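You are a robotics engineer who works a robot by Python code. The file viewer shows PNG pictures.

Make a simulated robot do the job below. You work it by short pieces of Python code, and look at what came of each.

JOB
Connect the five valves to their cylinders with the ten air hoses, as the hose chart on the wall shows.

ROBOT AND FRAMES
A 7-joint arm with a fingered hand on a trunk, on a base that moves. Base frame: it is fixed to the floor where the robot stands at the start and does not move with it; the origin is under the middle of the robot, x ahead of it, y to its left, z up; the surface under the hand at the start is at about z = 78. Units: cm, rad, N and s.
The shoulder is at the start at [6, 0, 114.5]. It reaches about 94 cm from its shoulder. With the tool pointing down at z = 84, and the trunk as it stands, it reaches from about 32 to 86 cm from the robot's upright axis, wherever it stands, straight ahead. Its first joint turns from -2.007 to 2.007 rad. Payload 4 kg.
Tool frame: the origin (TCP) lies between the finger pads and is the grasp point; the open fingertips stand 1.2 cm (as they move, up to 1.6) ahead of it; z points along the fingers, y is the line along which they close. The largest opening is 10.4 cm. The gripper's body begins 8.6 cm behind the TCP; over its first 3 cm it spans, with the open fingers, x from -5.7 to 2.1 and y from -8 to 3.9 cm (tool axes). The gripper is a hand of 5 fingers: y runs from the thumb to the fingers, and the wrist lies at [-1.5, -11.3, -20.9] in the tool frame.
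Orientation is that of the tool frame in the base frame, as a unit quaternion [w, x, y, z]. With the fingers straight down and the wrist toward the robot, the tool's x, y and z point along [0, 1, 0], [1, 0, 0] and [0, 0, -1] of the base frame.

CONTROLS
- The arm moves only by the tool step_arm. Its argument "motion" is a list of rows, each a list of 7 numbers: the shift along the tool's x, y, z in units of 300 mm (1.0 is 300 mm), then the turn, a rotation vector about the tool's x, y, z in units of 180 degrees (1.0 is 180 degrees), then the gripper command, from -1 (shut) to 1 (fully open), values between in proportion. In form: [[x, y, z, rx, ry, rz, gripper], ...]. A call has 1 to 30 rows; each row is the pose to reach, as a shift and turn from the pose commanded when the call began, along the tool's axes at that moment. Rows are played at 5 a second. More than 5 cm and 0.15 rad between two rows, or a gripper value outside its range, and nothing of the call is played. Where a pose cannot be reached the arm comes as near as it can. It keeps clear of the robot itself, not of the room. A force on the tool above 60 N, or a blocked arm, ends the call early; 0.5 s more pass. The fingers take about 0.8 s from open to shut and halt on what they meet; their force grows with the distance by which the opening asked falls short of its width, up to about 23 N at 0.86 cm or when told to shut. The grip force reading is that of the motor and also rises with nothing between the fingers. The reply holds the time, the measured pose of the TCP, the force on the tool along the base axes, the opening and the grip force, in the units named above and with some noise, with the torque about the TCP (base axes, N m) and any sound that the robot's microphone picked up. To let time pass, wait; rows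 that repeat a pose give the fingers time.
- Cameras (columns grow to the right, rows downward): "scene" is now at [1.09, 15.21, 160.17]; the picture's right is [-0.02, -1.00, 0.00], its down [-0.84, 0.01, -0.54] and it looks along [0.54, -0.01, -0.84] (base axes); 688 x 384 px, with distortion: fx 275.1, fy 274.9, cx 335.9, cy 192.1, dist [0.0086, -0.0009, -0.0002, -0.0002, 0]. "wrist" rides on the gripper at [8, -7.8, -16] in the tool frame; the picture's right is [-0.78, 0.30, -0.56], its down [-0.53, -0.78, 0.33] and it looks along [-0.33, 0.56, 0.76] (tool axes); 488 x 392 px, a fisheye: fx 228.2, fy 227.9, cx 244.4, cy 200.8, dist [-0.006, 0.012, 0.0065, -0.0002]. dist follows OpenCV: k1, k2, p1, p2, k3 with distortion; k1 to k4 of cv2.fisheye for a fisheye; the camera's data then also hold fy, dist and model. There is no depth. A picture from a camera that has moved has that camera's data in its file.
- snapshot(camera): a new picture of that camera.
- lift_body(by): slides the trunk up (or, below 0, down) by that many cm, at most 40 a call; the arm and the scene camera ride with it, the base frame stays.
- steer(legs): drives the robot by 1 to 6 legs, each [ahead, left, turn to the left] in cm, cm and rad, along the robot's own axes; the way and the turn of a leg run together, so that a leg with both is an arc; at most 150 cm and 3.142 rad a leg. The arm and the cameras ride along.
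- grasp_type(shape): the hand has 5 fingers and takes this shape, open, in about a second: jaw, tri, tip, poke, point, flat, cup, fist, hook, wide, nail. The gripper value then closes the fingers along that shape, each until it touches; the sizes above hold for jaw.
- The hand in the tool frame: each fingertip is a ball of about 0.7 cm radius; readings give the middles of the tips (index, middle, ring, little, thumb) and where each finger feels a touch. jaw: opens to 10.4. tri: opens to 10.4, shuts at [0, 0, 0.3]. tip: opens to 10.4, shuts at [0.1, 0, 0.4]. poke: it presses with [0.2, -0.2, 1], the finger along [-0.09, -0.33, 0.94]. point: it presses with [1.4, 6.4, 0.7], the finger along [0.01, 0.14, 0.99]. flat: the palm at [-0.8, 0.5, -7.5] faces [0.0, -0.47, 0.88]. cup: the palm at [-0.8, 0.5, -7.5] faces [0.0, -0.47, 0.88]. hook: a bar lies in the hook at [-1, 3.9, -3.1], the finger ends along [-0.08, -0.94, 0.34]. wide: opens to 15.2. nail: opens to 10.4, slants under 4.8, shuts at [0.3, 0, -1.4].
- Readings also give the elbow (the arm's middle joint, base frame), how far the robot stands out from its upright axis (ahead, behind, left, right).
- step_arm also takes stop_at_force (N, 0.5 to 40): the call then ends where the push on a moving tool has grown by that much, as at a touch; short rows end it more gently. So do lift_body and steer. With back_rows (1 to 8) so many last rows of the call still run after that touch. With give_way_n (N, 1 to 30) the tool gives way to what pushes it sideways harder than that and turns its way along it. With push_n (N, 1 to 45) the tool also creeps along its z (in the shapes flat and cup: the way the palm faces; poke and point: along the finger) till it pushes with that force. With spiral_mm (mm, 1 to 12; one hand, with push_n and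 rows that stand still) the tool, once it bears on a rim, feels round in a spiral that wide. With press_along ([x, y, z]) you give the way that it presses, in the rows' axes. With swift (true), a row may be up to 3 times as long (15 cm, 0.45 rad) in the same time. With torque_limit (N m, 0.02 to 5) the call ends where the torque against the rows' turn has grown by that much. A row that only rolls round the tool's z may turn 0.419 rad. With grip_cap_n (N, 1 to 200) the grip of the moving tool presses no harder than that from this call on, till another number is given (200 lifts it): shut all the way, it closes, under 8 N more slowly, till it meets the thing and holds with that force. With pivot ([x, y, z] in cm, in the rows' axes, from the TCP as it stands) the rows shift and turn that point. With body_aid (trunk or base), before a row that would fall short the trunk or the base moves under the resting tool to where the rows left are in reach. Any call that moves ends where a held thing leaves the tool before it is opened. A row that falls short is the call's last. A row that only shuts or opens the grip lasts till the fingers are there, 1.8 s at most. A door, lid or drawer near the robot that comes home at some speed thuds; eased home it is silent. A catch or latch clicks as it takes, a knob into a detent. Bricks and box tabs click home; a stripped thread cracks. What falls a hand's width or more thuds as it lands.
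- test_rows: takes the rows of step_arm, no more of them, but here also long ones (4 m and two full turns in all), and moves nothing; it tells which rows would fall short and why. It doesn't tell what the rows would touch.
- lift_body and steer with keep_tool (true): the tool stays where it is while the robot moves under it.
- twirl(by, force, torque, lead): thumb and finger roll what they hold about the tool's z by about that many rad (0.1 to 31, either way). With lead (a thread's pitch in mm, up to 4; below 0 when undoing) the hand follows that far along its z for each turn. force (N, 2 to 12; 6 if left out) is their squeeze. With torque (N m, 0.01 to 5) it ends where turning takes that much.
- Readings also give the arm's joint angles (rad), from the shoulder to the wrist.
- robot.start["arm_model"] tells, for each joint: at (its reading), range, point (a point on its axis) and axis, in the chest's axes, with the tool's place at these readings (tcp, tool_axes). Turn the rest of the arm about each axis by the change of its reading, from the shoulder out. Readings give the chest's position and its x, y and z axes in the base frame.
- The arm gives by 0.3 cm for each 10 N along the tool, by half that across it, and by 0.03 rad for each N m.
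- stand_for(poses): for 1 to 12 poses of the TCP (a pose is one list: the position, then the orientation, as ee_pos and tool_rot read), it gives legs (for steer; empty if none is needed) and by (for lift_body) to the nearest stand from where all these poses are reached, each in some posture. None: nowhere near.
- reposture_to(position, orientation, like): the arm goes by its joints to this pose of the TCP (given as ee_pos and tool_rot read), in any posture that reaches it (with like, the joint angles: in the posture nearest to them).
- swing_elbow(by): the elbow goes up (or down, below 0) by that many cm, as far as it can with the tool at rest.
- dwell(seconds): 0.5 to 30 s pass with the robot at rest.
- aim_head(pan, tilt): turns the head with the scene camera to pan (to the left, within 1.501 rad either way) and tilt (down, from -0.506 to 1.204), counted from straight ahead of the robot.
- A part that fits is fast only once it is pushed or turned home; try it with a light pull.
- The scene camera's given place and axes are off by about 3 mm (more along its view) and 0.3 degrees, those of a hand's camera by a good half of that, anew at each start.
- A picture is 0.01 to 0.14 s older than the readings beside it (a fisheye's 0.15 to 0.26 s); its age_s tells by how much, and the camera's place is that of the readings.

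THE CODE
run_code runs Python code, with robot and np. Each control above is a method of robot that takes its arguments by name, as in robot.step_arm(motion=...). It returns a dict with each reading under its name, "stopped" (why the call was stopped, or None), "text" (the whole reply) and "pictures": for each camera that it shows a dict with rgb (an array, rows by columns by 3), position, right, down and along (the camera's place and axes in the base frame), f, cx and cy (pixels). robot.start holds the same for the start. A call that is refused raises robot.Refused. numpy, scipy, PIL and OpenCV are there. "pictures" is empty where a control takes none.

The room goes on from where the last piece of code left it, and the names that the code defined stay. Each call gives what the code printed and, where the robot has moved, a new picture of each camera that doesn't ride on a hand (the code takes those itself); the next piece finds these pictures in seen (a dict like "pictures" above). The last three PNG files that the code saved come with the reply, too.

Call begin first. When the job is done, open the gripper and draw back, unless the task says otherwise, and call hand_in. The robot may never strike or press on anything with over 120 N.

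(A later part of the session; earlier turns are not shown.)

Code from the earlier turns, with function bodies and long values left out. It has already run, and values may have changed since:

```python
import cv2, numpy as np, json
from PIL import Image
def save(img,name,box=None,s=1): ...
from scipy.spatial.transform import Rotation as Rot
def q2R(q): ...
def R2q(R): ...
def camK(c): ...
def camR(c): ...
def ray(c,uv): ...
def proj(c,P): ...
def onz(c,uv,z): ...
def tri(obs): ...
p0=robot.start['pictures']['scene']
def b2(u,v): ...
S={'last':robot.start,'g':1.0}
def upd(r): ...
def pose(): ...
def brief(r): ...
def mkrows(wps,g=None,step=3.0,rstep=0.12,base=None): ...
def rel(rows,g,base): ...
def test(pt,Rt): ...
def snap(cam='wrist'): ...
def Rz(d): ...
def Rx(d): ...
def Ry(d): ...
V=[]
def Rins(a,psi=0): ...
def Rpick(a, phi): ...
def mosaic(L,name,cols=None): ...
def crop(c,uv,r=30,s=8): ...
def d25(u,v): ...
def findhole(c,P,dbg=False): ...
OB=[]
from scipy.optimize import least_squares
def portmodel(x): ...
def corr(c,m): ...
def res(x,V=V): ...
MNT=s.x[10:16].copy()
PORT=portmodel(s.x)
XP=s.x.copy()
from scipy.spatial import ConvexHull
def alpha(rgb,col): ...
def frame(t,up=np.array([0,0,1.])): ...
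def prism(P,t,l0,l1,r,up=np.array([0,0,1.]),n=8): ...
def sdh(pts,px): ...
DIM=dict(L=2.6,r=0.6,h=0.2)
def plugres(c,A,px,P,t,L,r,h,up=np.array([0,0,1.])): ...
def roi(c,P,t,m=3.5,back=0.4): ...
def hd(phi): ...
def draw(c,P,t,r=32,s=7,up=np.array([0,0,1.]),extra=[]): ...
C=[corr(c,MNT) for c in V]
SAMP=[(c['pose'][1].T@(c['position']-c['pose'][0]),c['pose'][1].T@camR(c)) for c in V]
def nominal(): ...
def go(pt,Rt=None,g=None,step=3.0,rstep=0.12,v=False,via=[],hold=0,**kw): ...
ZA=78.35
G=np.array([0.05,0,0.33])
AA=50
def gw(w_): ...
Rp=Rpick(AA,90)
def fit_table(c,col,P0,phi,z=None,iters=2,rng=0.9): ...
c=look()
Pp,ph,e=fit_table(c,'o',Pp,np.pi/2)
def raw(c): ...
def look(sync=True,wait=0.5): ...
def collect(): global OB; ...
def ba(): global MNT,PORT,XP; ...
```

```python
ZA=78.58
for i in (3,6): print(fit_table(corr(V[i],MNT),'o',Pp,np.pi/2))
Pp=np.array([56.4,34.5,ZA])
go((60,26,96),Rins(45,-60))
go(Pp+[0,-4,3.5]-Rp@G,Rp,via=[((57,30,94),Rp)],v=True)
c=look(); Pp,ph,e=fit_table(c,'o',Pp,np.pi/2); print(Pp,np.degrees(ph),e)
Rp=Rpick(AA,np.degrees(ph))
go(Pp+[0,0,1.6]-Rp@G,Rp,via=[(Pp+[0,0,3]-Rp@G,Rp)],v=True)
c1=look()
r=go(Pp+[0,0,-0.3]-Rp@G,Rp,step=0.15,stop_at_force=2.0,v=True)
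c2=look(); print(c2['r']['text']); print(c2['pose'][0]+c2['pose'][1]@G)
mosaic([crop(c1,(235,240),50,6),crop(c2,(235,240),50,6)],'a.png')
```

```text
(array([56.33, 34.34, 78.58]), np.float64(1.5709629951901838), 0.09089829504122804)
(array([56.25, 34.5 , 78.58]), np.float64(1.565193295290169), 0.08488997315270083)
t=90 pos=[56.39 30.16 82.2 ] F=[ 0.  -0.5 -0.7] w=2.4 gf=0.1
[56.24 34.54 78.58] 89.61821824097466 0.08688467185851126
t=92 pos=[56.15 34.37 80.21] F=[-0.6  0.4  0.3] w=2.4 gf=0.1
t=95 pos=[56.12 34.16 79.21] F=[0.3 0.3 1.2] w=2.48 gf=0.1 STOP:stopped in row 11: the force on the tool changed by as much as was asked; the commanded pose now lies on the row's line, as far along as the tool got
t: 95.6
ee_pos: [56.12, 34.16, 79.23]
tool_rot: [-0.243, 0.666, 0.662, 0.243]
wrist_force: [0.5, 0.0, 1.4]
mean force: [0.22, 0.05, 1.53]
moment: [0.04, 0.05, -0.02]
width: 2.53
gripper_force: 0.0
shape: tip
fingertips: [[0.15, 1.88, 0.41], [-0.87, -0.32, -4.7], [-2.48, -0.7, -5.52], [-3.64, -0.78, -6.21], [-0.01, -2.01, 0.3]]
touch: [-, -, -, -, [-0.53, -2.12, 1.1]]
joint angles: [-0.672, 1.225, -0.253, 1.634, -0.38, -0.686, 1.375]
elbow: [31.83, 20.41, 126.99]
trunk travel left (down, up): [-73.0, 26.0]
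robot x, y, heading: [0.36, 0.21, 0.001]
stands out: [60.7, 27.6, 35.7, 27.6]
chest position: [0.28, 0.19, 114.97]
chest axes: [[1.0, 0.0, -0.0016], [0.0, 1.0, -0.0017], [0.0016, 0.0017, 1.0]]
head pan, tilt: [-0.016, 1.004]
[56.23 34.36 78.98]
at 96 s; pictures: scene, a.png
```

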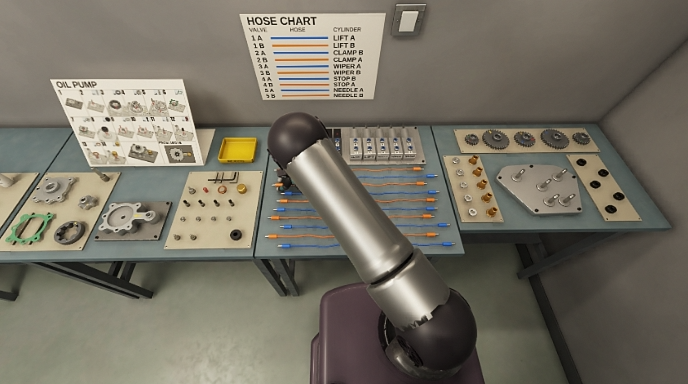

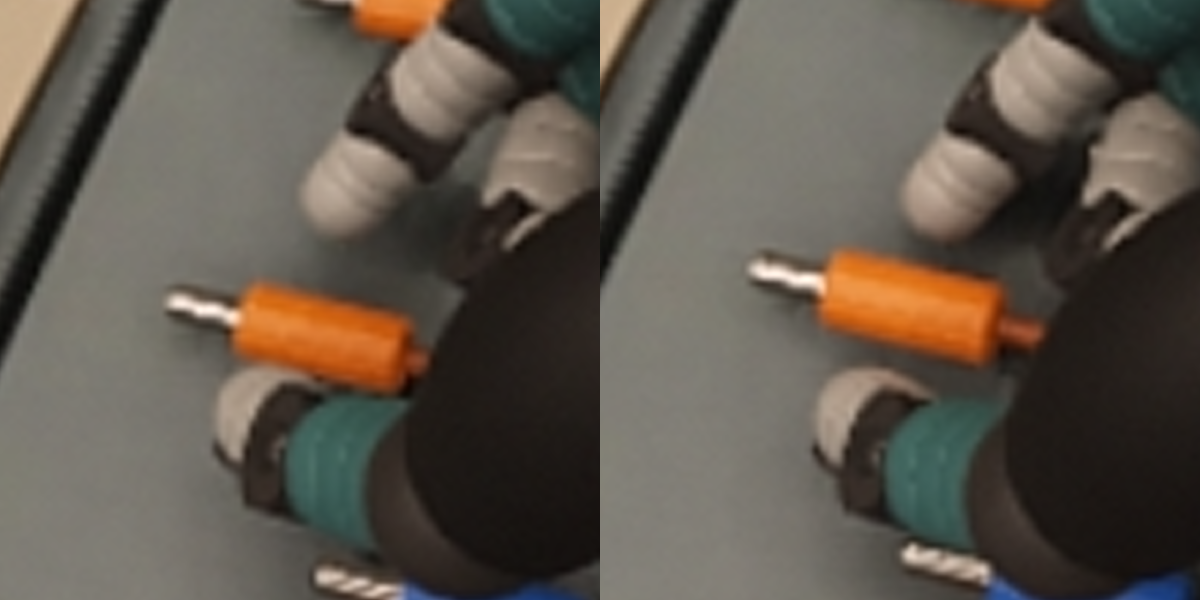

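```python
p,R=S['cmd']
r=go(p+[0,0.15,0.02],R,g=-1,hold=4,grip_cap_n=15,v=True); print(r['text'])
c3=look()
p,R=S['cmd']
r=go(p+[0,0,3],R,step=0.7,v=True)
c4=look(); print(c4['r']['text'])
mosaic([crop(c3,(235,240),50,6),crop(c4,(235,240),50,6)],'a.png')
```

```text
t=97 pos=[56.16 34.42 79.28] F=[0.  0.  1.2] w=0.78 gf=6.9
t: 97.1
ee_pos: [56.16, 34.42, 79.28]
tool_rot: [-0.243, 0.666, 0.662, 0.243]
wrist_force: [0.0, 0.0, 1.2]
mean force: [-0.09, 0.03, 0.98]
moment: [0.0, -0.01, -0.01]
width: 0.78
gripper_force: 6.9
shape: tip
fingertips: [[0.08, 1.03, 0.41], [-0.89, -0.25, -5.09], [-2.48, -0.69, -5.97], [-3.66, -0.82, -6.48], [0.03, -1.01, 0.35]]
touch: [[0.0, 0.53, 0.48], -, -, -, [-0.03, -0.49, 0.52]]
joint angles: [-0.675, 1.225, -0.253, 1.632, -0.375, -0.682, 1.374]
elbow: [31.47, 20.36, 126.86]
joints allow a turn about the tool's z of: [3.142, -5.411]
trunk travel left (down, up): [-73.0, 26.0]
robot x, y, heading: [0.36, 0.21, 0.001]
stands out: [60.3, 27.6, 35.9, 27.6]
chest position: [0.29, 0.19, 114.97]
chest axes: [[1.0, 0.0, -0.0016], [0.0, 1.0, -0.0017], [0.0016, 0.0017, 1.0]]
head pan, tilt: [-0.016, 1.004]
t=99 pos=[56.31 34.35 80.38] F=[-0.6  0.3 -0.2] w=0.02 gf=5.5 STOP:stopped in row 4: the held thing left the tool; the commanded pose is now the measured one
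t: 99.4
ee_pos: [56.29, 34.35, 80.4]
tool_rot: [-0.243, 0.666, 0.662, 0.243]
wrist_force: [0.0, -0.4, 0.5]
mean force: [-0.01, -0.11, -0.28]
moment: [-0.06, 0.0, -0.01]
width: 0.02
gripper_force: 15.3
shape: tip
fingertips: [[0.31, 0.45, 0.44], [-0.84, -0.31, -5.14], [-2.52, -0.69, -5.91], [-3.54, -0.81, -6.45], [-0.03, -0.35, 0.32]]
joint angles: [-0.667, 1.19, -0.246, 1.651, -0.391, -0.67, 1.372]
elbow: [31.43, 19.89, 127.97]
trunk travel left (down, up): [-73.0, 26.0]
robot x, y, heading: [0.36, 0.21, 0.001]
stands out: [60.4, 27.6, 35.9, 27.6]
chest position: [0.29, 0.19, 114.97]
chest axes: [[1.0, 0.0, -0.0017], [0.0, 1.0, -0.0017], [0.0017, 0.0017, 1.0]]
head pan, tilt: [-0.016, 1.004]
at 99 s; pictures: scene, a.png
```

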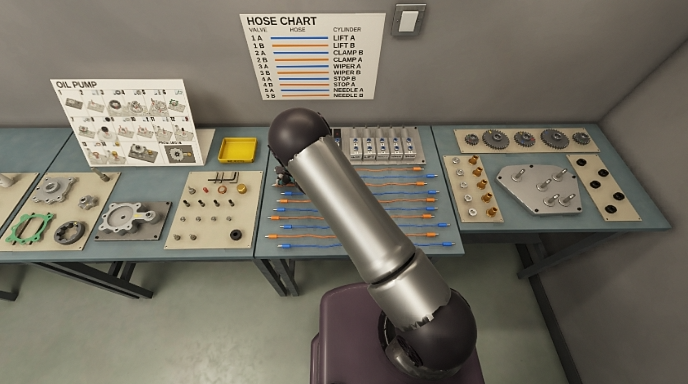

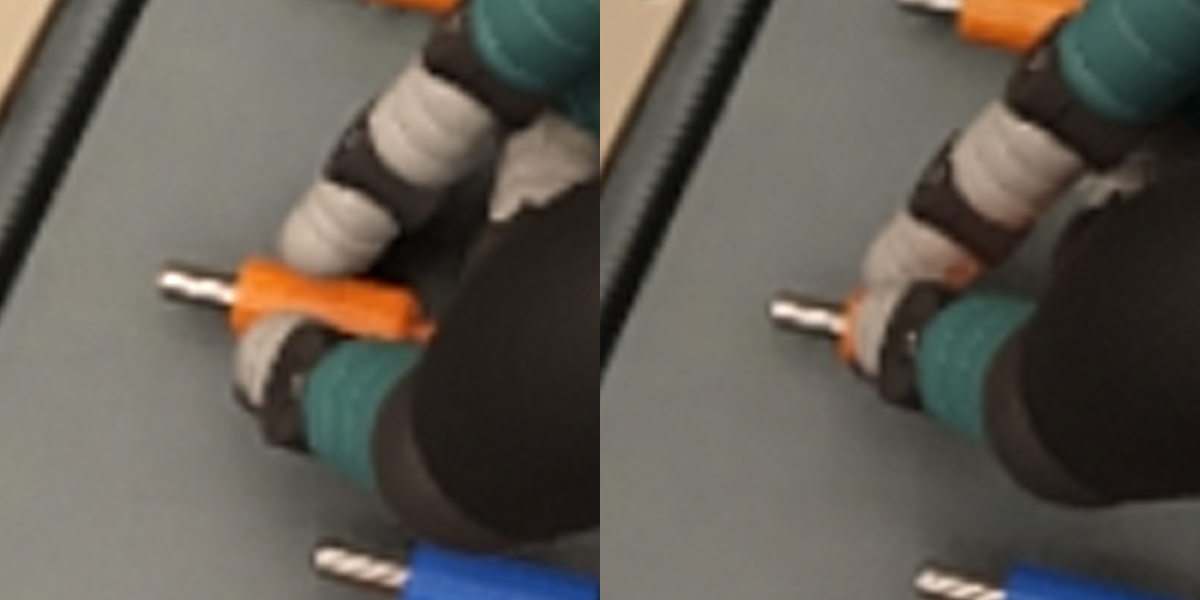

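```python
def tips(r=None):
    r=r or S['last']; f=np.array(r['fingertips']); return f[0],f[4]
def st(r=None):
    r=r or S['last']; i,t=tips(r); p,R=pose()
    return f"z idx {(p+R@i)[2]:.2f} th {(p+R@t)[2]:.2f} tips {i} {t} touch {r.get('touch')} w {r['width']} gf {r['gripper_force']} F {r.get('mean force',r['wrist_force'])}"
def rollR(R,t,deg): return Rot.from_rotvec(t*np.radians(deg)).as_matrix()@R
p,R=S['cmd']
go(p,R,g=gw(2.4),hold=2)
go(Pp+[0,-4,3.5]-Rp@G,Rp,via=[(p+[0,0,2],R)])
c=look(); Pp,ph,e=fit_table(c,'o',Pp,ph); print(Pp,np.degrees(ph),e)
Rp=rollR(Rpick(AA,np.degrees(ph)),hd(ph),5)
print(Rp[:,1])
go(Pp+[0,0,1.2]-Rp@G,Rp,via=[(Pp+[0,0,3]-Rp@G,Rp)])
r=go(Pp+[0,0,-0.5]-Rp@G,Rp,step=0.15,stop_at_force=4.0)
c1=look(sync=False); print(st())
p,R=S['cmd']
r=go(p,R,g=-1,hold=6,grip_cap_n=200,push_n=5,press_along=list(R.T@[0,0,-1.])); print(st())
c2=look(sync=False); print(st())
p,R=S['cmd']
r=go(p+[0,0,2],R,step=0.4,v=True)
c3=look(); print(st())
mosaic([crop(x,(235,240),40,6) for x in (c1,c2,c3)],'a.png')
```

```text
[56.24 34.54 78.58] 90.97615384468646 0.08161410013639664
[ 1.    0.02 -0.09]
t=106 pos=[56.31 34.1  79.37] F=[ 0.6 -0.3  1.2] w=2.59 gf=0.1 STOP:stopped in row 8: the force on the tool changed by as much as was asked; the commanded pose now lies on the row's line, as far along as the tool got
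z idx 79.09 th 79.35 tips [0.   1.88 0.36] [-0.08 -1.88  0.35] touch [[-0.47, 1.94, 1.06], None, None, None, None] w 2.35 gf 0.1 F [-0.89, -0.41, 2.41]
z idx 79.20 th 79.35 tips [0.28 0.56 0.43] [ 0.13 -1.08  0.29] touch [[0.0, 0.23, 0.53], None, None, None, [-0.15, -0.66, 0.34]] w 0.12 gf 23.3 F [-0.71, -0.12, 5.05]
z idx 79.20 th 79.35 tips [0.28 0.56 0.43] [ 0.13 -1.08  0.29] touch [[0.0, 0.2, 0.54], None, None, None, [-0.1, -0.75, 0.36]] w 0.12 gf 23.2 F [-0.81, -0.35, 5.11]
t=111 pos=[56.3  34.06 80.32] F=[ 0.3 -0.6 -0.1] w=0.0 gf=17.2 STOP:stopped in row 5: the held thing left the tool; the commanded pose is now the measured one
z idx 80.30 th 80.15 tips [ 0.32 -0.02  0.29] [-0.23 -0.71  0.1 ] touch None w 0.0 gf 23.1 F [-0.12, 0.06, 0.08]
at 112 s; pictures: scene, a.png
```

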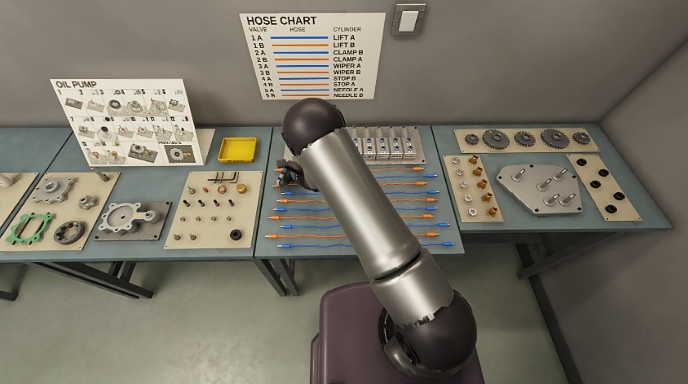

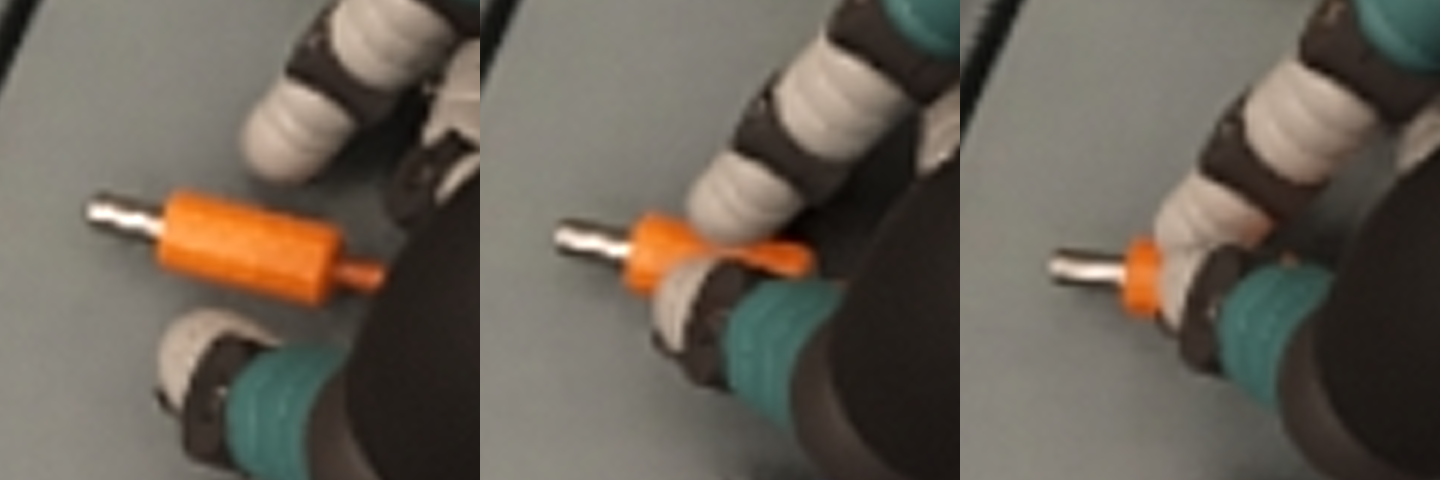

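```python
p,R=S['cmd']
go(p+[0,0,4],R,g=gw(2.4),hold=2)
r=upd(robot.grasp_type(shape='nail')); S['g']=gw(2.4)
GN=np.array([0.2,0,-1.4])
Rp=Rpick(AA,90)
go(Pp+[0,-4,4.5]-Rp@GN,Rp,hold=4)
c=look(); Pp,ph,e=fit_table(c,'o',Pp,ph); print(Pp,np.degrees(ph),e); print(st())
Rp=Rpick(AA,np.degrees(ph))
go(Pp+[0,0,1.3]-Rp@GN,Rp,via=[(Pp+[0,0,3.5]-Rp@GN,Rp)])
r=go(Pp+[0,0,-0.5]-Rp@GN,Rp,step=0.15,stop_at_force=3.0)
c1=look(sync=False); print(st())
p,R=S['cmd']
r=go(p,R,g=-1,hold=6,grip_cap_n=5,push_n=3,press_along=list(R.T@[0,0,-1.])); print(st())
c2=look(sync=False); print(st())
p,R=S['cmd']
r=go(p+[0,0,2.4],R,step=0.8,v=True)
c3=look(); print(st())
mosaic([crop(x,(245,240),45,5) for x in (c1,c2,c3)],'a.png')
```

```text
[56.09 34.36 78.58] 97.74433434440371 0.10424681427415768
z idx 83.30 th 83.26 tips [ 0.26  1.93 -1.45] [ 0.19 -2.06 -1.48] touch None w 2.46 gf 0.0 F [0.08, 0.09, -0.12]
t=119 pos=[55.97 35.21 78.93] F=[-0.6  0.   2.9] w=2.45 gf=0.1 STOP:stopped in row 3: the force on the tool changed by as much as was asked; the commanded pose now lies on the row's line, as far along as the tool got
z idx 80.22 th 80.20 tips [ 0.26  1.93 -1.45] [ 0.19 -2.06 -1.48] touch [None, None, [-3.5, 2.93, -3.02], None, None] w 2.45 gf 0.1 F [-0.72, 0.44, 2.04]
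z idx 79.95 th 80.00 tips [ 0.4   0.35 -1.36] [ 0.27 -0.65 -1.54] touch None w 0.01 gf 4.9 F [-0.2, -0.37, 2.11]
z idx 79.96 th 80.01 tips [ 0.4   0.35 -1.36] [ 0.27 -0.65 -1.54] touch None w 0.01 gf 5.3 F [-0.77, 0.0, 3.89]
t=124 pos=[55.89 35.11 80.95] F=[-0.4  0.1  0.2] w=0.01 gf=5.1
z idx 82.24 th 82.29 tips [ 0.4   0.35 -1.36] [ 0.27 -0.65 -1.54] touch None w 0.01 gf 4.8 F [0.11, -0.05, -0.21]
at 124 s; pictures: scene, a.png
```

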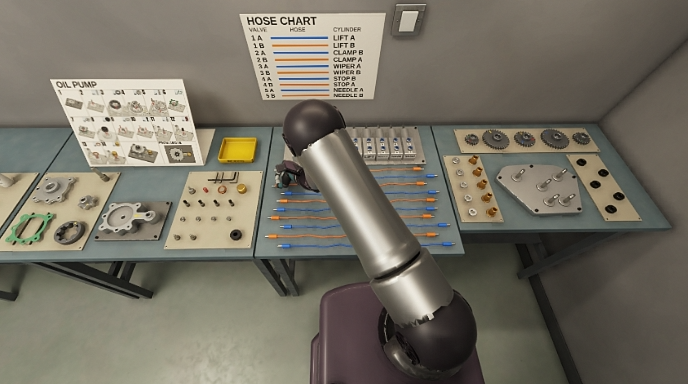

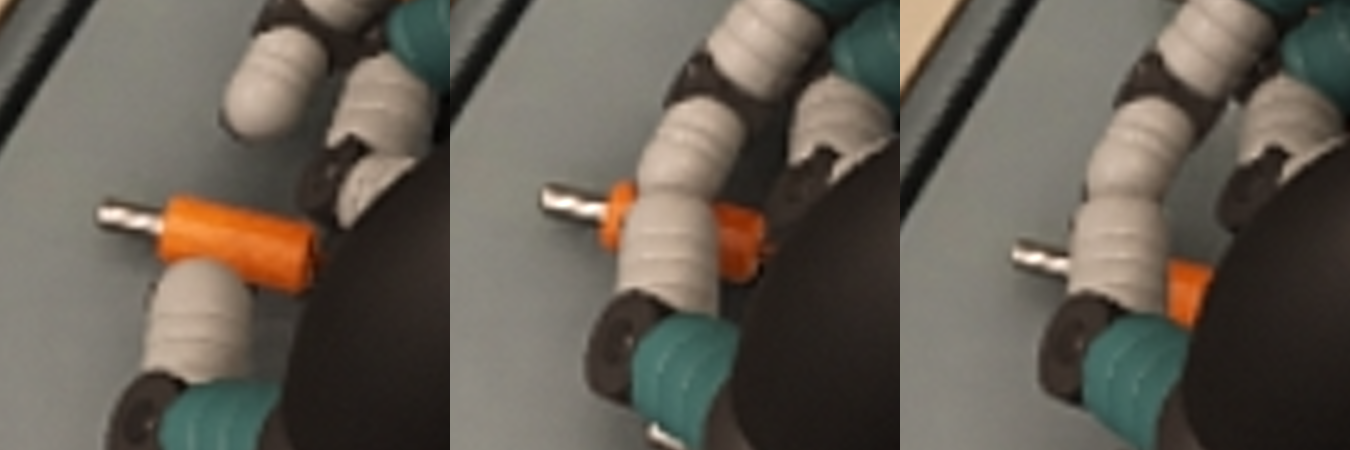

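```python
def nailpick(col,P0,phi,a,cap=5,lift=2.4,w=2.3,dl=0.0):
    Rp=Rpick(a,np.degrees(phi)); P0=np.array([P0[0],P0[1],ZA])
    go(P0-4*hd(phi)+[0,0,4.5]-Rp@GN,Rp,g=gw(w),hold=2)
    c=look(); Pp,ph,e=fit_table(c,col,P0,phi); print('plug',Pp,round(np.degrees(ph),1),round(e,3))
    if e>0.16: Image.fromarray(draw(c,Pp,hd(ph))).save('b.png'); raise Exception('bad fit')
    Rp=Rpick(a,np.degrees(ph)); Pg=Pp+dl*hd(ph)
    go(Pg+[0,0,1.2]-Rp@GN,Rp,via=[(Pg+[0,0,3.5]-Rp@GN,Rp)])
    r=go(Pg+[0,0,-0.6]-Rp@GN,Rp,step=0.15,stop_at_force=3.0)
    c1=look(sync=False); print(st()); print('G at',c1['pose'][0]+c1['pose'][1]@GN)
    p,R=S['cmd']
    r=go(p,R,g=-1,hold=6,grip_cap_n=cap,push_n=3,press_along=list(R.T@[0,0,-1.])); 
    c2=look(sync=False); print(st())
    p,R=S['cmd']
    r=go(p+[0,0,lift],R,step=0.8,v=True)
    c3=look(); print(st())
    mosaic([crop(x,(245,240),45,5) for x in (c1,c2,c3)],'a.png')
    return Pp,ph,(c1,c2,c3)
p,R=S['cmd']; go(p+[0,0,3],R,g=gw(2.3))
Pp,ph,cs=nailpick('b',(59.6,30.1),np.pi/2,65)
```

```text
plug [60.2  30.09 78.58] 87.8 0.091
t=130 pos=[60.18 30.45 77.49] F=[-0.4  0.2  2.1] w=2.23 gf=0.0 STOP:stopped in row 10: the force on the tool changed by as much as was asked; the commanded pose now lies on the row's line, as far along as the tool got
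z idx 78.82 th 78.98 tips [ 0.19  1.95 -1.39] [ 0.17 -1.93 -1.56] touch None w 2.38 gf 0.0 F [-0.36, 0.3, 0.97]
G at [60.15 30.12 78.81]
z idx 78.86 th 78.97 tips [ 0.46  0.89 -1.38] [ 0.26 -1.26 -1.6 ] touch [[0.36, 0.34, -1.42], None, None, None, [0.2, -0.7, -1.46]] w 0.67 gf 5.2 F [-0.05, 0.75, 3.44]
t=136 pos=[60.14 30.5  79.8 ] F=[0.  0.5 0.4] w=0.62 gf=4.4
z idx 81.23 th 81.35 tips [ 0.46  0.89 -1.38] [ 0.26 -1.26 -1.6 ] touch [[0.3, 0.36, -1.32], None, None, None, [0.22, -0.77, -1.43]] w 0.62 gf 4.8 F [0.05, 0.07, -0.1]
at 136 s; pictures: scene, a.png
```

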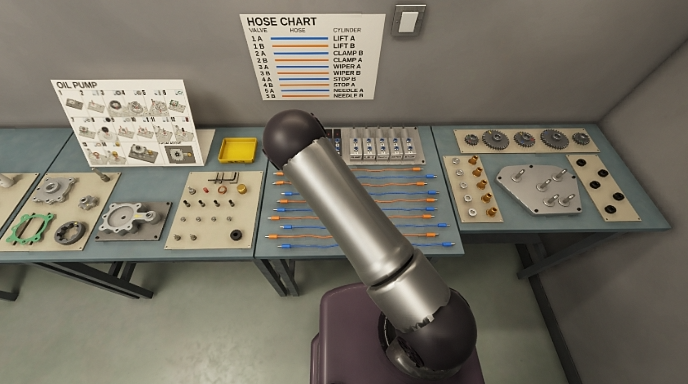

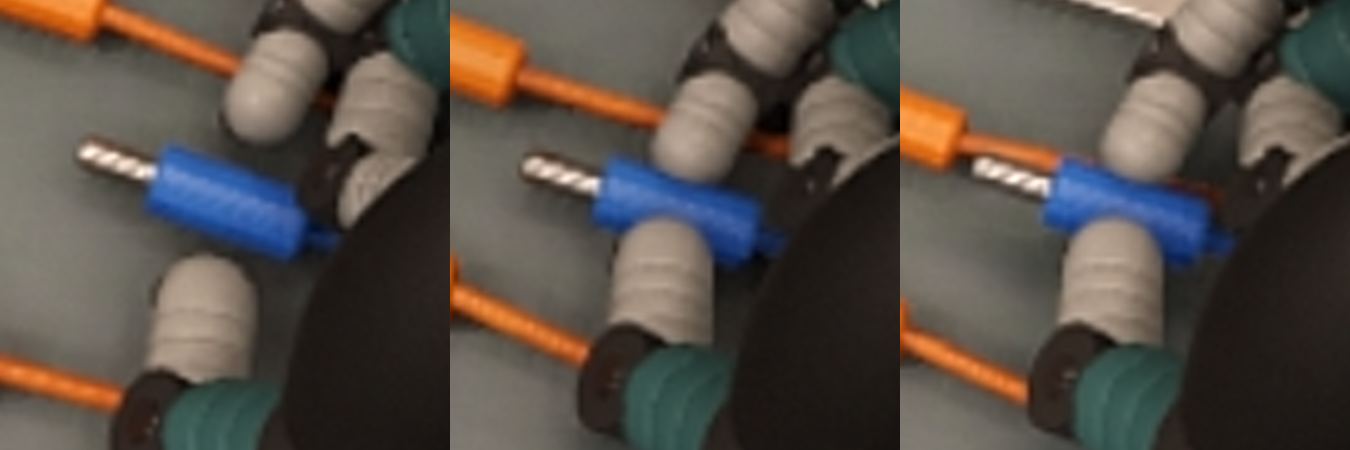

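```python
L=[cs[2]]
c=look(wait=5); print(st()); L.append(c)
p,R=S['cmd']; go(p,R,g=-1,hold=4,grip_cap_n=10)
c=look(wait=1); print(st()); L.append(c)
c=look(wait=5); print(st()); L.append(c)
mosaic([crop(x,(245,235),28,6) for x in L],'a.png')
```

```text
z idx 81.22 th 81.34 tips [ 0.46  0.89 -1.38] [ 0.26 -1.26 -1.6 ] touch [[0.34, 0.37, -1.26], None, None, None, [0.23, -0.72, -1.43]] w 0.62 gf 4.8 F [0.0, -0.04, -0.2]
z idx 81.33 th 81.30 tips [ 0.54  0.85 -1.46] [ 0.36 -1.22 -1.51] touch [[0.46, 0.46, -1.25], None, None, None, [0.36, -0.66, -1.29]] w 0.51 gf 10.4 F [-0.02, 0.04, -0.33]
z idx 81.33 th 81.30 tips [ 0.54  0.85 -1.46] [ 0.36 -1.22 -1.51] touch [[0.41, 0.39, -1.2], None, None, None, [0.42, -0.66, -1.35]] w 0.51 gf 10.1 F [0.08, -0.08, -0.09]
at 148 s; pictures: scene, a.png
```

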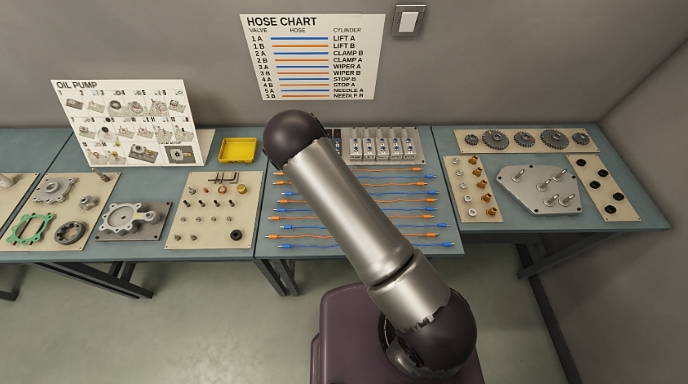

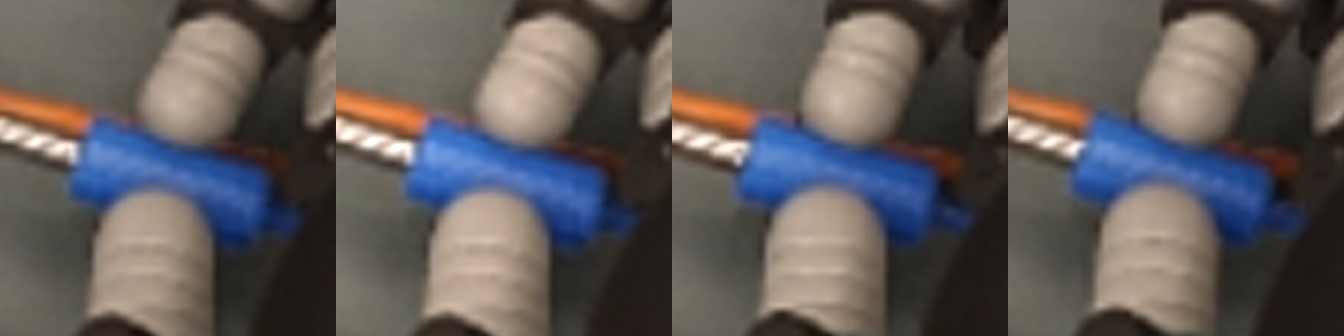

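```python
def putdown(Pxy,phi,a,g_open=2.3,up=4):
    R=Rpick(a,np.degrees(phi)); P=np.array([Pxy[0],Pxy[1],78.85])
    go(P+[0,0,1.5]-R@GN,R,step=1.5)
    go(P+[0,0,-0.4]-R@GN,R,step=0.2,stop_at_force=2.0)
    p,R=S['cmd']; go(p+[0,0,0.05],R,g=gw(g_open),hold=3)
    go(p+[0,0,up],R,step=1.0)
putdown((59.8,24.0),np.pi/2,65)
c=look(); save(c['rgb'],'b.png',None,2)
Pp,ph,cs=nailpick('o',(56.1,34.4),np.radians(97),65)
```

```text
t=152 pos=[59.77 24.49 77.63] F=[0.2 0.7 1.9] w=0.48 gf=9.8 STOP:stopped in row 10: the force on the tool changed by as much as was asked; the commanded pose now lies on the row's line, as far along as the tool got
plug [57.35 34.28 78.58] 95.3 0.132
t=162 pos=[57.23 34.86 77.47] F=[-0.2  0.3  2.4] w=2.35 gf=0.0 STOP:stopped in row 10: the force on the tool changed by as much as was asked; the commanded pose now lies on the row's line, as far along as the tool got
z idx 78.88 th 78.94 tips [ 0.3   1.91 -1.41] [ 0.31 -1.96 -1.48] touch [None, None, None, None, [-0.24, -2.2, -0.74]] w 2.35 gf 0.0 F [-0.21, 0.31, 1.82]
G at [57.37 34.33 78.87]
z idx 78.80 th 79.04 tips [ 0.35  0.87 -1.36] [ 0.27 -1.39 -1.67] touch [[0.13, 0.59, -1.27], None, None, None, [0.19, -0.76, -1.39]] w 0.66 gf 5.0 F [0.2, 0.3, 2.95]
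t=167 pos=[57.29 34.88 79.62] F=[0.2 0.1 0.4] w=0.72 gf=3.2
z idx 81.00 th 81.08 tips [ 0.35  0.87 -1.36] [ 0.15 -1.28 -1.54] touch [[0.48, 0.36, -1.27], None, None, None, [0.15, -0.7, -1.26]] w 0.72 gf 2.5 F [0.14, -0.12, -0.12]
at 168 s; pictures: scene, b.png, a.png
```

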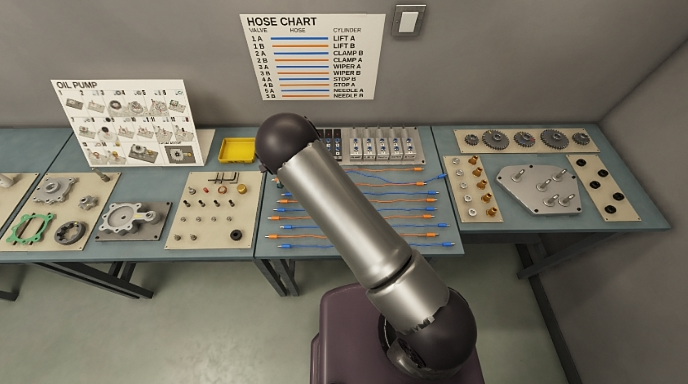

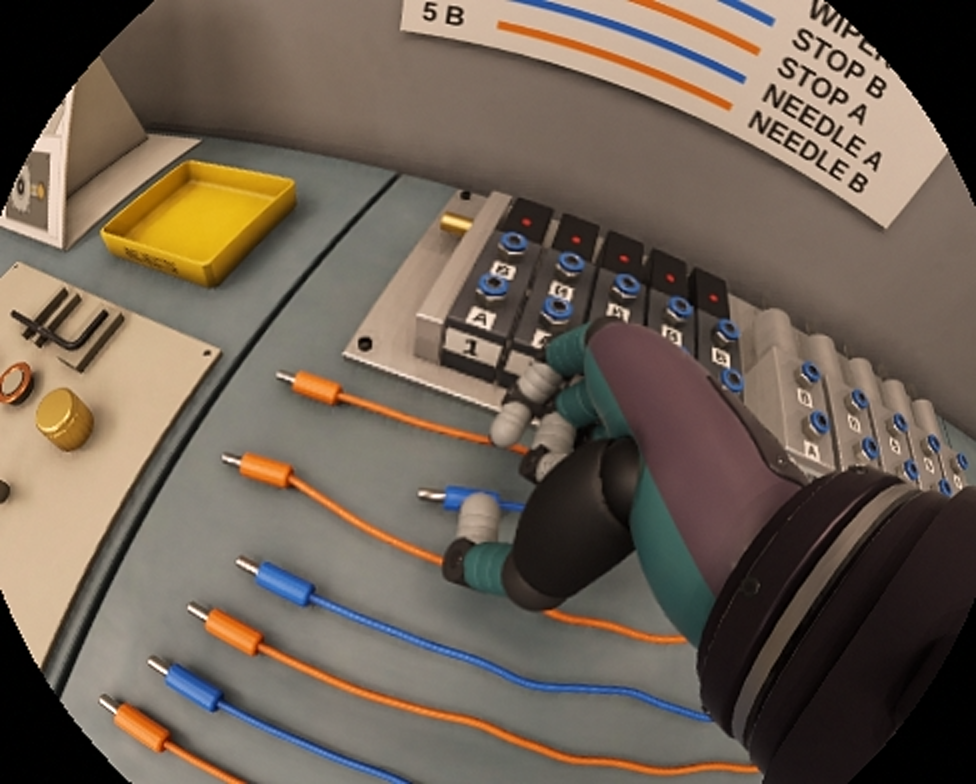

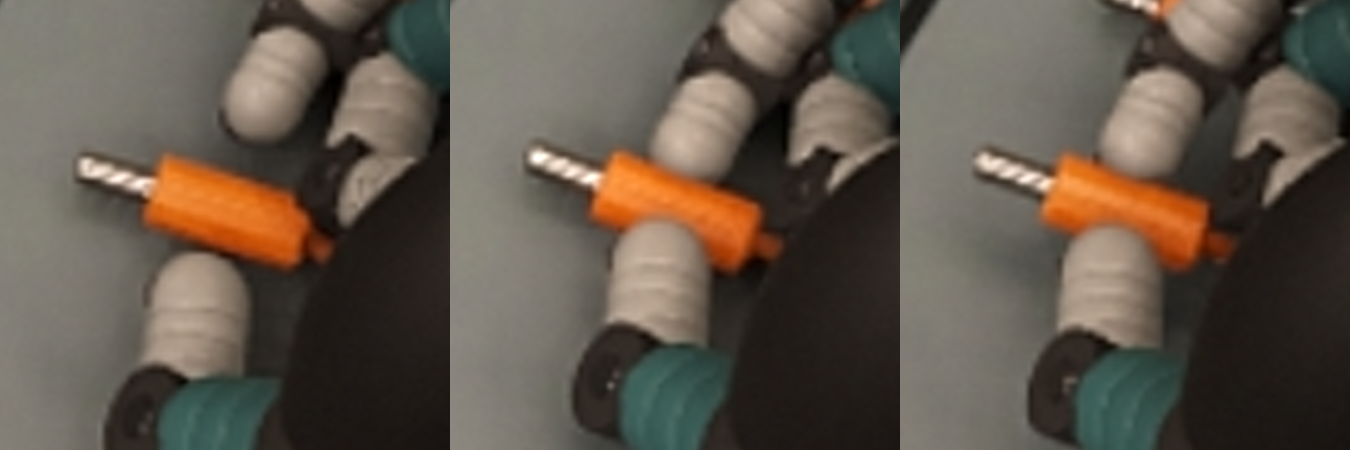

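```python
p,R=S['cmd']; go(p,R,g=-1,hold=4,grip_cap_n=10)
c0=look(); print(st())
def gp(P,R): return (np.array(P,float)-R@GN,R)
Ri=Rins(65,-70)
r=go(*gp((58,28,88),R),step=1.5,v=True)
r=go(*gp((60,20,92),Ri),step=1.5,rstep=0.08,v=True)
c=look(); print(st()); save(c['rgb'],'b.png',None,2)
mosaic([crop(x,(245,240),45,5) for x in (c0,c)],'a.png')
cs_=snap('scene'); save(cs_['rgb'],'c.png',(230,90,470,270),5)
```

```text
z idx 81.01 th 81.06 tips [ 0.42  0.93 -1.35] [ 0.28 -1.29 -1.47] touch [[0.27, 0.37, -1.33], None, None, None, [0.17, -0.9, -1.33]] w 0.55 gf 4.4 F [0.14, -0.55, -0.58]
t=171 pos=[57.95 28.58 86.64] F=[ 0.9 -0.2  0.1] w=0.55 gf=4.8
t=176 pos=[60.48 18.86 91.8 ] F=[-0.3 -0.7 -0.3] w=0.55 gf=5.1
z idx 91.95 th 92.13 tips [ 0.42  0.93 -1.35] [ 0.28 -1.29 -1.47] touch [[0.34, 0.37, -1.35], None, None, None, [0.22, -0.79, -1.31]] w 0.55 gf 4.8 F [-0.35, 0.16, -0.22]
at 177 s; pictures: scene, b.png, a.png, c.png
```

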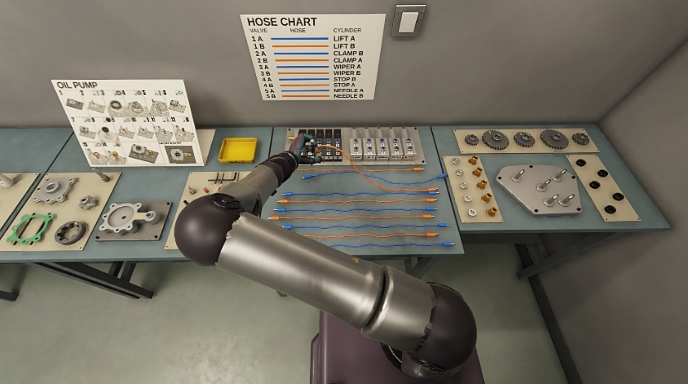

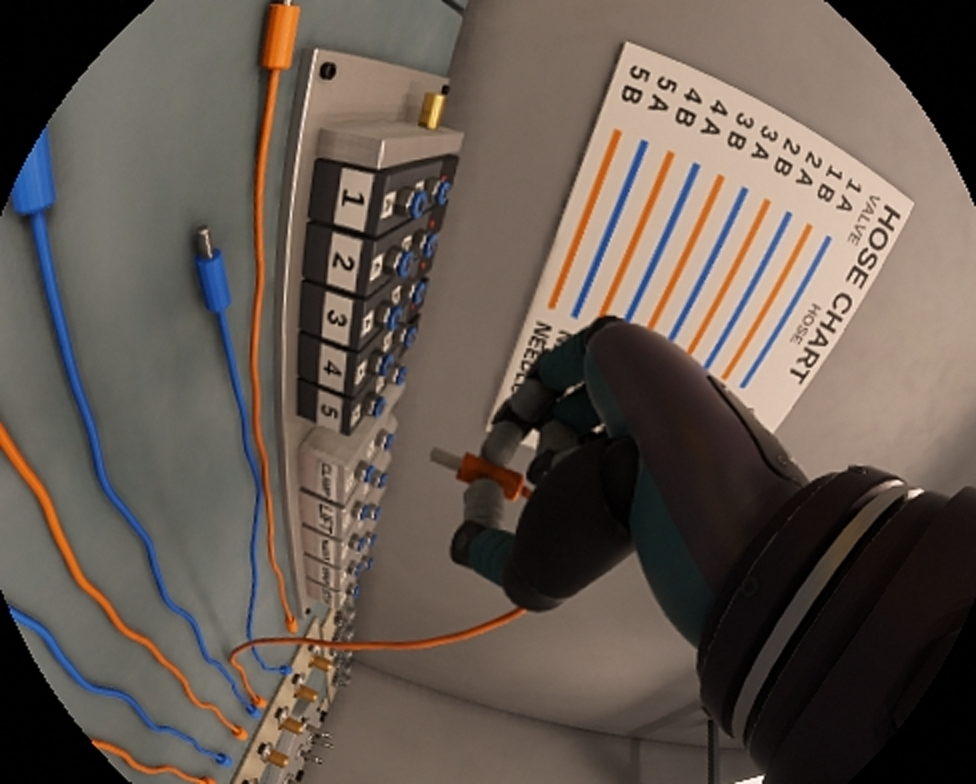

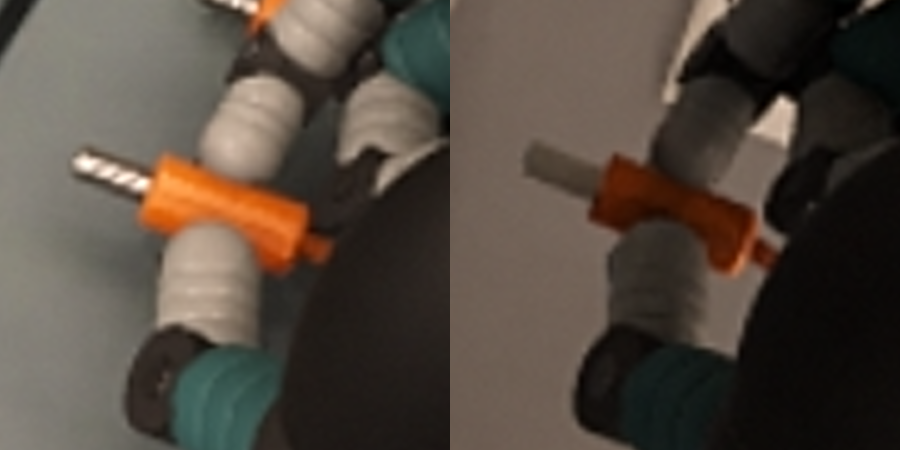

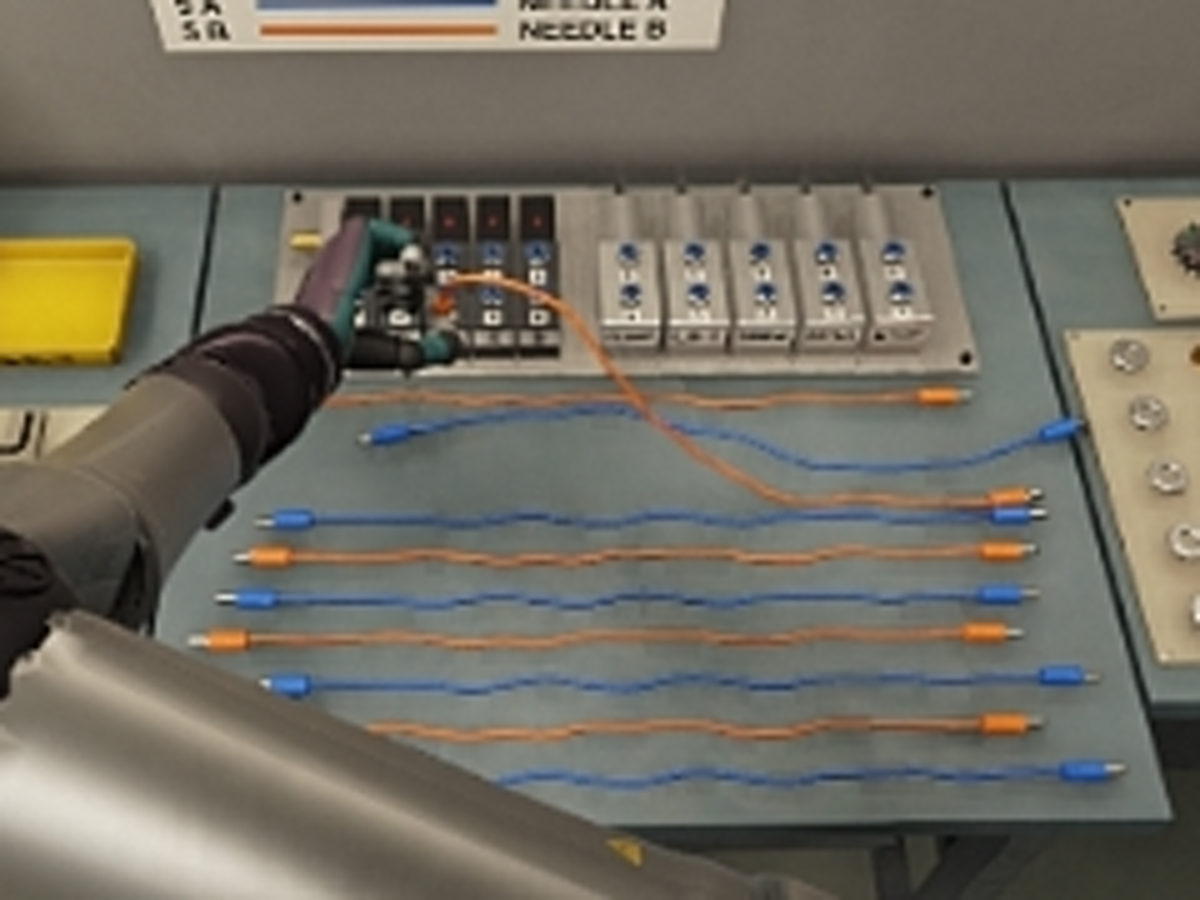

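```python
def toolcam(c):
    p,R=c['pose']; d=dict(c); d['position']=R.T@(c['position']-p)
    for k in('right','down','along'): d[k]=R.T@c[k]
    return d
def fit_hand(c,col,a=65,x0=None,show=True):
    ct=toolcam(c); A=alpha(c['rgb'],col); ti,tt=tips(c['r']); mid=(ti+tt)/2
    ax=np.array([0,1.,0])*0.7+0.3*(ti-tt)/np.linalg.norm(ti-tt); ax/=np.linalg.norm(ax)
    ar=np.radians(a); t0=np.array([np.sin(ar),0,np.cos(ar)]); n0=np.array([-np.cos(ar),0,np.sin(ar)]); ey=np.array([0,1.,0])
    def pt(x):
        t=t0+x[3]*n0+x[4]*ey; t/=np.linalg.norm(t); return mid+x[0]*t0+x[1]*n0+x[2]*ey,t
    x=np.array([0,0.2,0,0,0.]) if x0 is None else x0.copy()
    def vis(px):
        d=ray(ct,px); keep=np.ones(len(px),bool)
        for Q,rad in [(tt+k*np.array([0,-0.4,-0.05]),0.88) for k in range(5)]+[(ti,0.72),(ti+[0,0.4,-0.3],0.75)]:
            v=Q-ct['position']; keep&=np.linalg.norm(np.cross(d,v),axis=1)>rad
        return px[keep]
    for it in range(3):
        P,t=pt(x); px=vis(roi(ct,P,t,m=6 if it==0 else 3.5,back=0.1))
        def f(y):
            y=y-1; P,t=pt(y)
            return np.r_[plugres(ct,A,px,P,t,DIM['L'],DIM['r'],DIM['h'],up=n0)/0.35,(y[1]-0.2)/0.1,y[2]/0.1,y[3]/0.12,(t@ax)/0.035]
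        so=least_squares(f,x+1,diff_step=1e-3,loss='soft_l1',f_scale=1.5); x=so.x-1
    P,t=pt(x); e=float(np.sqrt(np.mean(so.fun[:-4]**2))*0.35)
    H=dict(P=P,t=t,tip=P+t*(DIM['L']/2+DIM['s']),x=x,e=e,img=draw(ct,P,t,up=n0,extra=[ti,tt]),mid=mid)
    if show: print(f"hand: along {x[0]:.2f} out {x[1]:.2f} y {x[2]:.2f} pitch {np.degrees(x[3]):.1f} yaw {np.degrees(x[4]):.1f} e {e:.3f} tip {H['tip']}")
    return H
Hs=[fit_hand(x,'o') for x in (cs[1],cs[2],c0,c)]
mosaic([h['img'] for h in Hs],'a.png',2)
p,R=cs[1]['pose']; print(p+R@Hs[0]['P'],R@Hs[0]['t'])
```

```text
hand: along -0.05 out -0.47 y -0.26 pitch 1.0 yaw 1.7 e 0.128 tip [ 2.75 -0.45 -0.84]
hand: along -0.05 out -0.15 y -0.14 pitch 2.2 yaw 0.3 e 0.113 tip [ 2.53 -0.33 -0.44]
hand: along -0.15 out -0.15 y -0.21 pitch 1.8 yaw 0.7 e 0.122 tip [ 2.56 -0.36 -0.46]
hand: along -0.18 out 0.39 y -0.01 pitch -18.1 yaw -4.7 e 0.116 tip [ 2.54 -0.39 -0.81]
[56.86 34.34 79.33] [-0.06  1.   -0.02]
at 177 s; pictures: a.png
```

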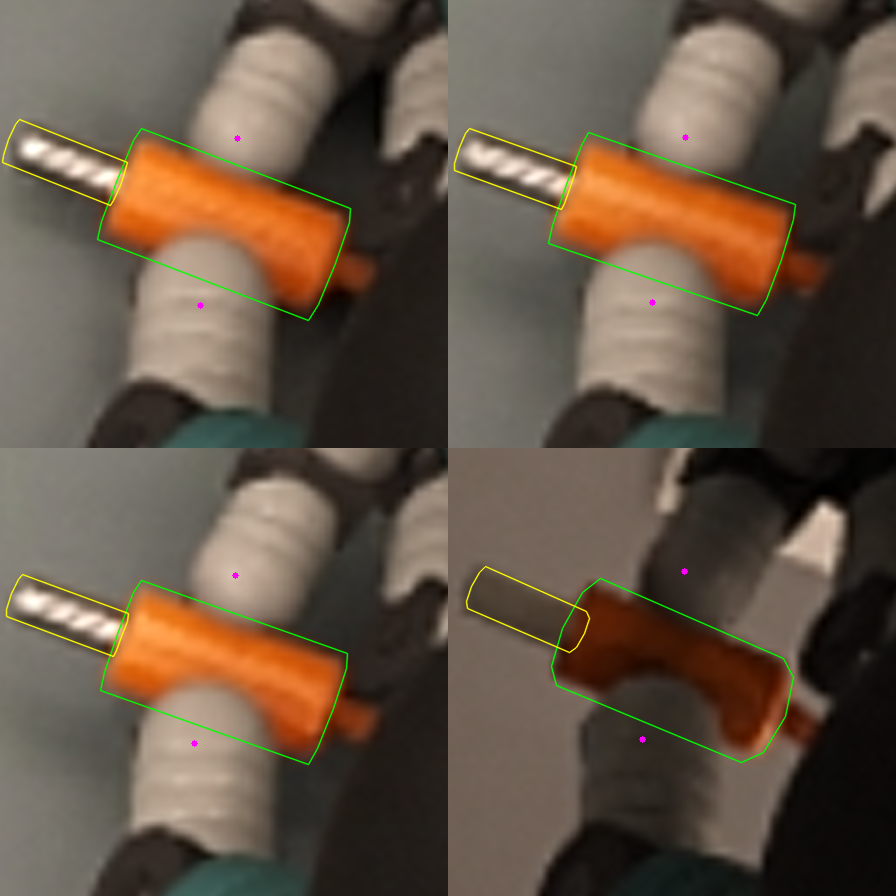

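```python
def alpha2(rgb,col):
    f=rgb.astype(float); R_,G_,B_=f[...,0],f[...,1],f[...,2]
    if col=='o': v=(R_-0.5*G_-0.5*B_)/(R_+8); return np.clip((v-0.22)/(0.62-0.22),0,1)
    v=(B_-R_)/(B_+8); return np.clip((v+0.05)/(0.6),0,1)
def plugres2(c,A,px,P,t,dil,up):
    s1=sdh(proj(c,prism(P,t,-1.2,1.2,0.57,up)),px); s2=sdh(proj(c,prism(P,t,-2.8,-1.2,0.22,up)),px)
    return 1/(1+np.exp(np.clip((np.minimum(s1,s2)-dil)/0.5,-30,30)))-A[px[:,1],px[:,0]]
def draw2(c,P,t,up,r=26,s=9,extra=[],ctr=None):
    uv=proj(c,P+t*0.7 if ctr is None else ctr)[0]; im=crop(c,uv,r,s)
    im=(255*(im/255.)**0.7).astype(np.uint8)
    for pts,colr in ((prism(P,t,-1.2,1.2,0.57,up),(0,255,0)),(prism(P,t,1.2,2.55,0.27,up),(255,255,0))):
        q=(proj(c,pts)-uv+r)*s; H=ConvexHull(q); cv2.polylines(im,[np.round(q[H.vertices]).astype(np.int32)],True,colr,1,cv2.LINE_AA)
    for E in extra:
        q=(proj(c,E)[0]-uv+r)*s; cv2.circle(im,(int(round(q[0])),int(round(q[1]))),3,(255,0,255),-1)
    return im
def fit_hand(c,col,a=65,x0=None,show=True,sp=0.07,sy=0.025):
    ct=toolcam(c); A=alpha2(c['rgb'],col); ti,tt=tips(c['r']); mid=(ti+tt)/2
    ar=np.radians(a); t0=np.array([np.sin(ar),0,np.cos(ar)]); n0=np.array([-np.cos(ar),0,np.sin(ar)]); ey=np.array([0,1.,0])
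    def pt(x):
        t=t0+x[3]*n0+x[4]*ey; t/=np.linalg.norm(t); return mid+x[0]*t0+x[1]*n0+x[2]*ey,t
    x=np.array([0,0.2,0,0,0.,0.3]) if x0 is None else x0.copy()
    def vis(px):
        d=ray(ct,px); keep=np.ones(len(px),bool)
        for Q,rad in [(tt+k*np.array([0,-0.4,-0.05]),0.9) for k in range(5)]+[(ti,0.75),(ti+[0,0.4,-0.3],0.78)]:
            v=Q-ct['position']; keep&=np.linalg.norm(np.cross(d,v),axis=1)>rad
        return px[keep]
    for it in range(3):
        P,t=pt(x); px=vis(roi(ct,P,t,m=6 if it==0 else 3,back=0.0))
        def f(y):
            y=y-1; P,t=pt(y)
            return np.r_[plugres2(ct,A,px,P,t,y[5],n0)/0.5,(y[1]-0.2)/0.05,y[2]/0.07,y[3]/sp,y[4]/sy]
        so=least_squares(f,x+1,diff_step=1e-3); x=so.x-1
    P,t=pt(x); e=float(np.sqrt(np.mean(so.fun[:-4]**2))*0.5)
    H=dict(P=P,t=t,tip=P+t*2.55,x=x,e=e,img=draw2(ct,P,t,n0,extra=[ti,tt]),mid=mid,n0=n0)
    if show: print(f"hand: along {x[0]:.2f} out {x[1]:.2f} y {x[2]:.2f} pitch {np.degrees(x[3]):.1f} yaw {np.degrees(x[4]):.1f} dil {x[5]:.2f} e {e:.3f} tip {H['tip']}")
    return H
Hs=[fit_hand(x,'o') for x in (cs[1],cs[2],c0,c)]
mosaic([h['img'] for h in Hs],'a.png',2)
p,R=cs[1]['pose']; print(p+R@Hs[0]['P'],R@Hs[0]['t'])
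```

```text
hand: along -0.11 out 0.18 y 0.04 pitch 0.1 yaw 1.5 dil 1.11 e 0.144 tip [ 2.44 -0.16 -0.32]
hand: along -0.10 out 0.18 y 0.02 pitch 2.1 yaw 0.4 dil 0.76 e 0.124 tip [ 2.35 -0.17 -0.16]
hand: along -0.20 out 0.20 y -0.05 pitch 1.9 yaw 0.4 dil 0.75 e 0.134 tip [ 2.36 -0.21 -0.16]
hand: along -0.12 out 0.20 y -0.09 pitch -0.8 yaw 1.7 dil 0.02 e 0.134 tip [ 2.48 -0.19 -0.23]
[57.17 34.32 78.68] [-0.07  1.   -0.  ]
at 177 s; pictures: a.png
```

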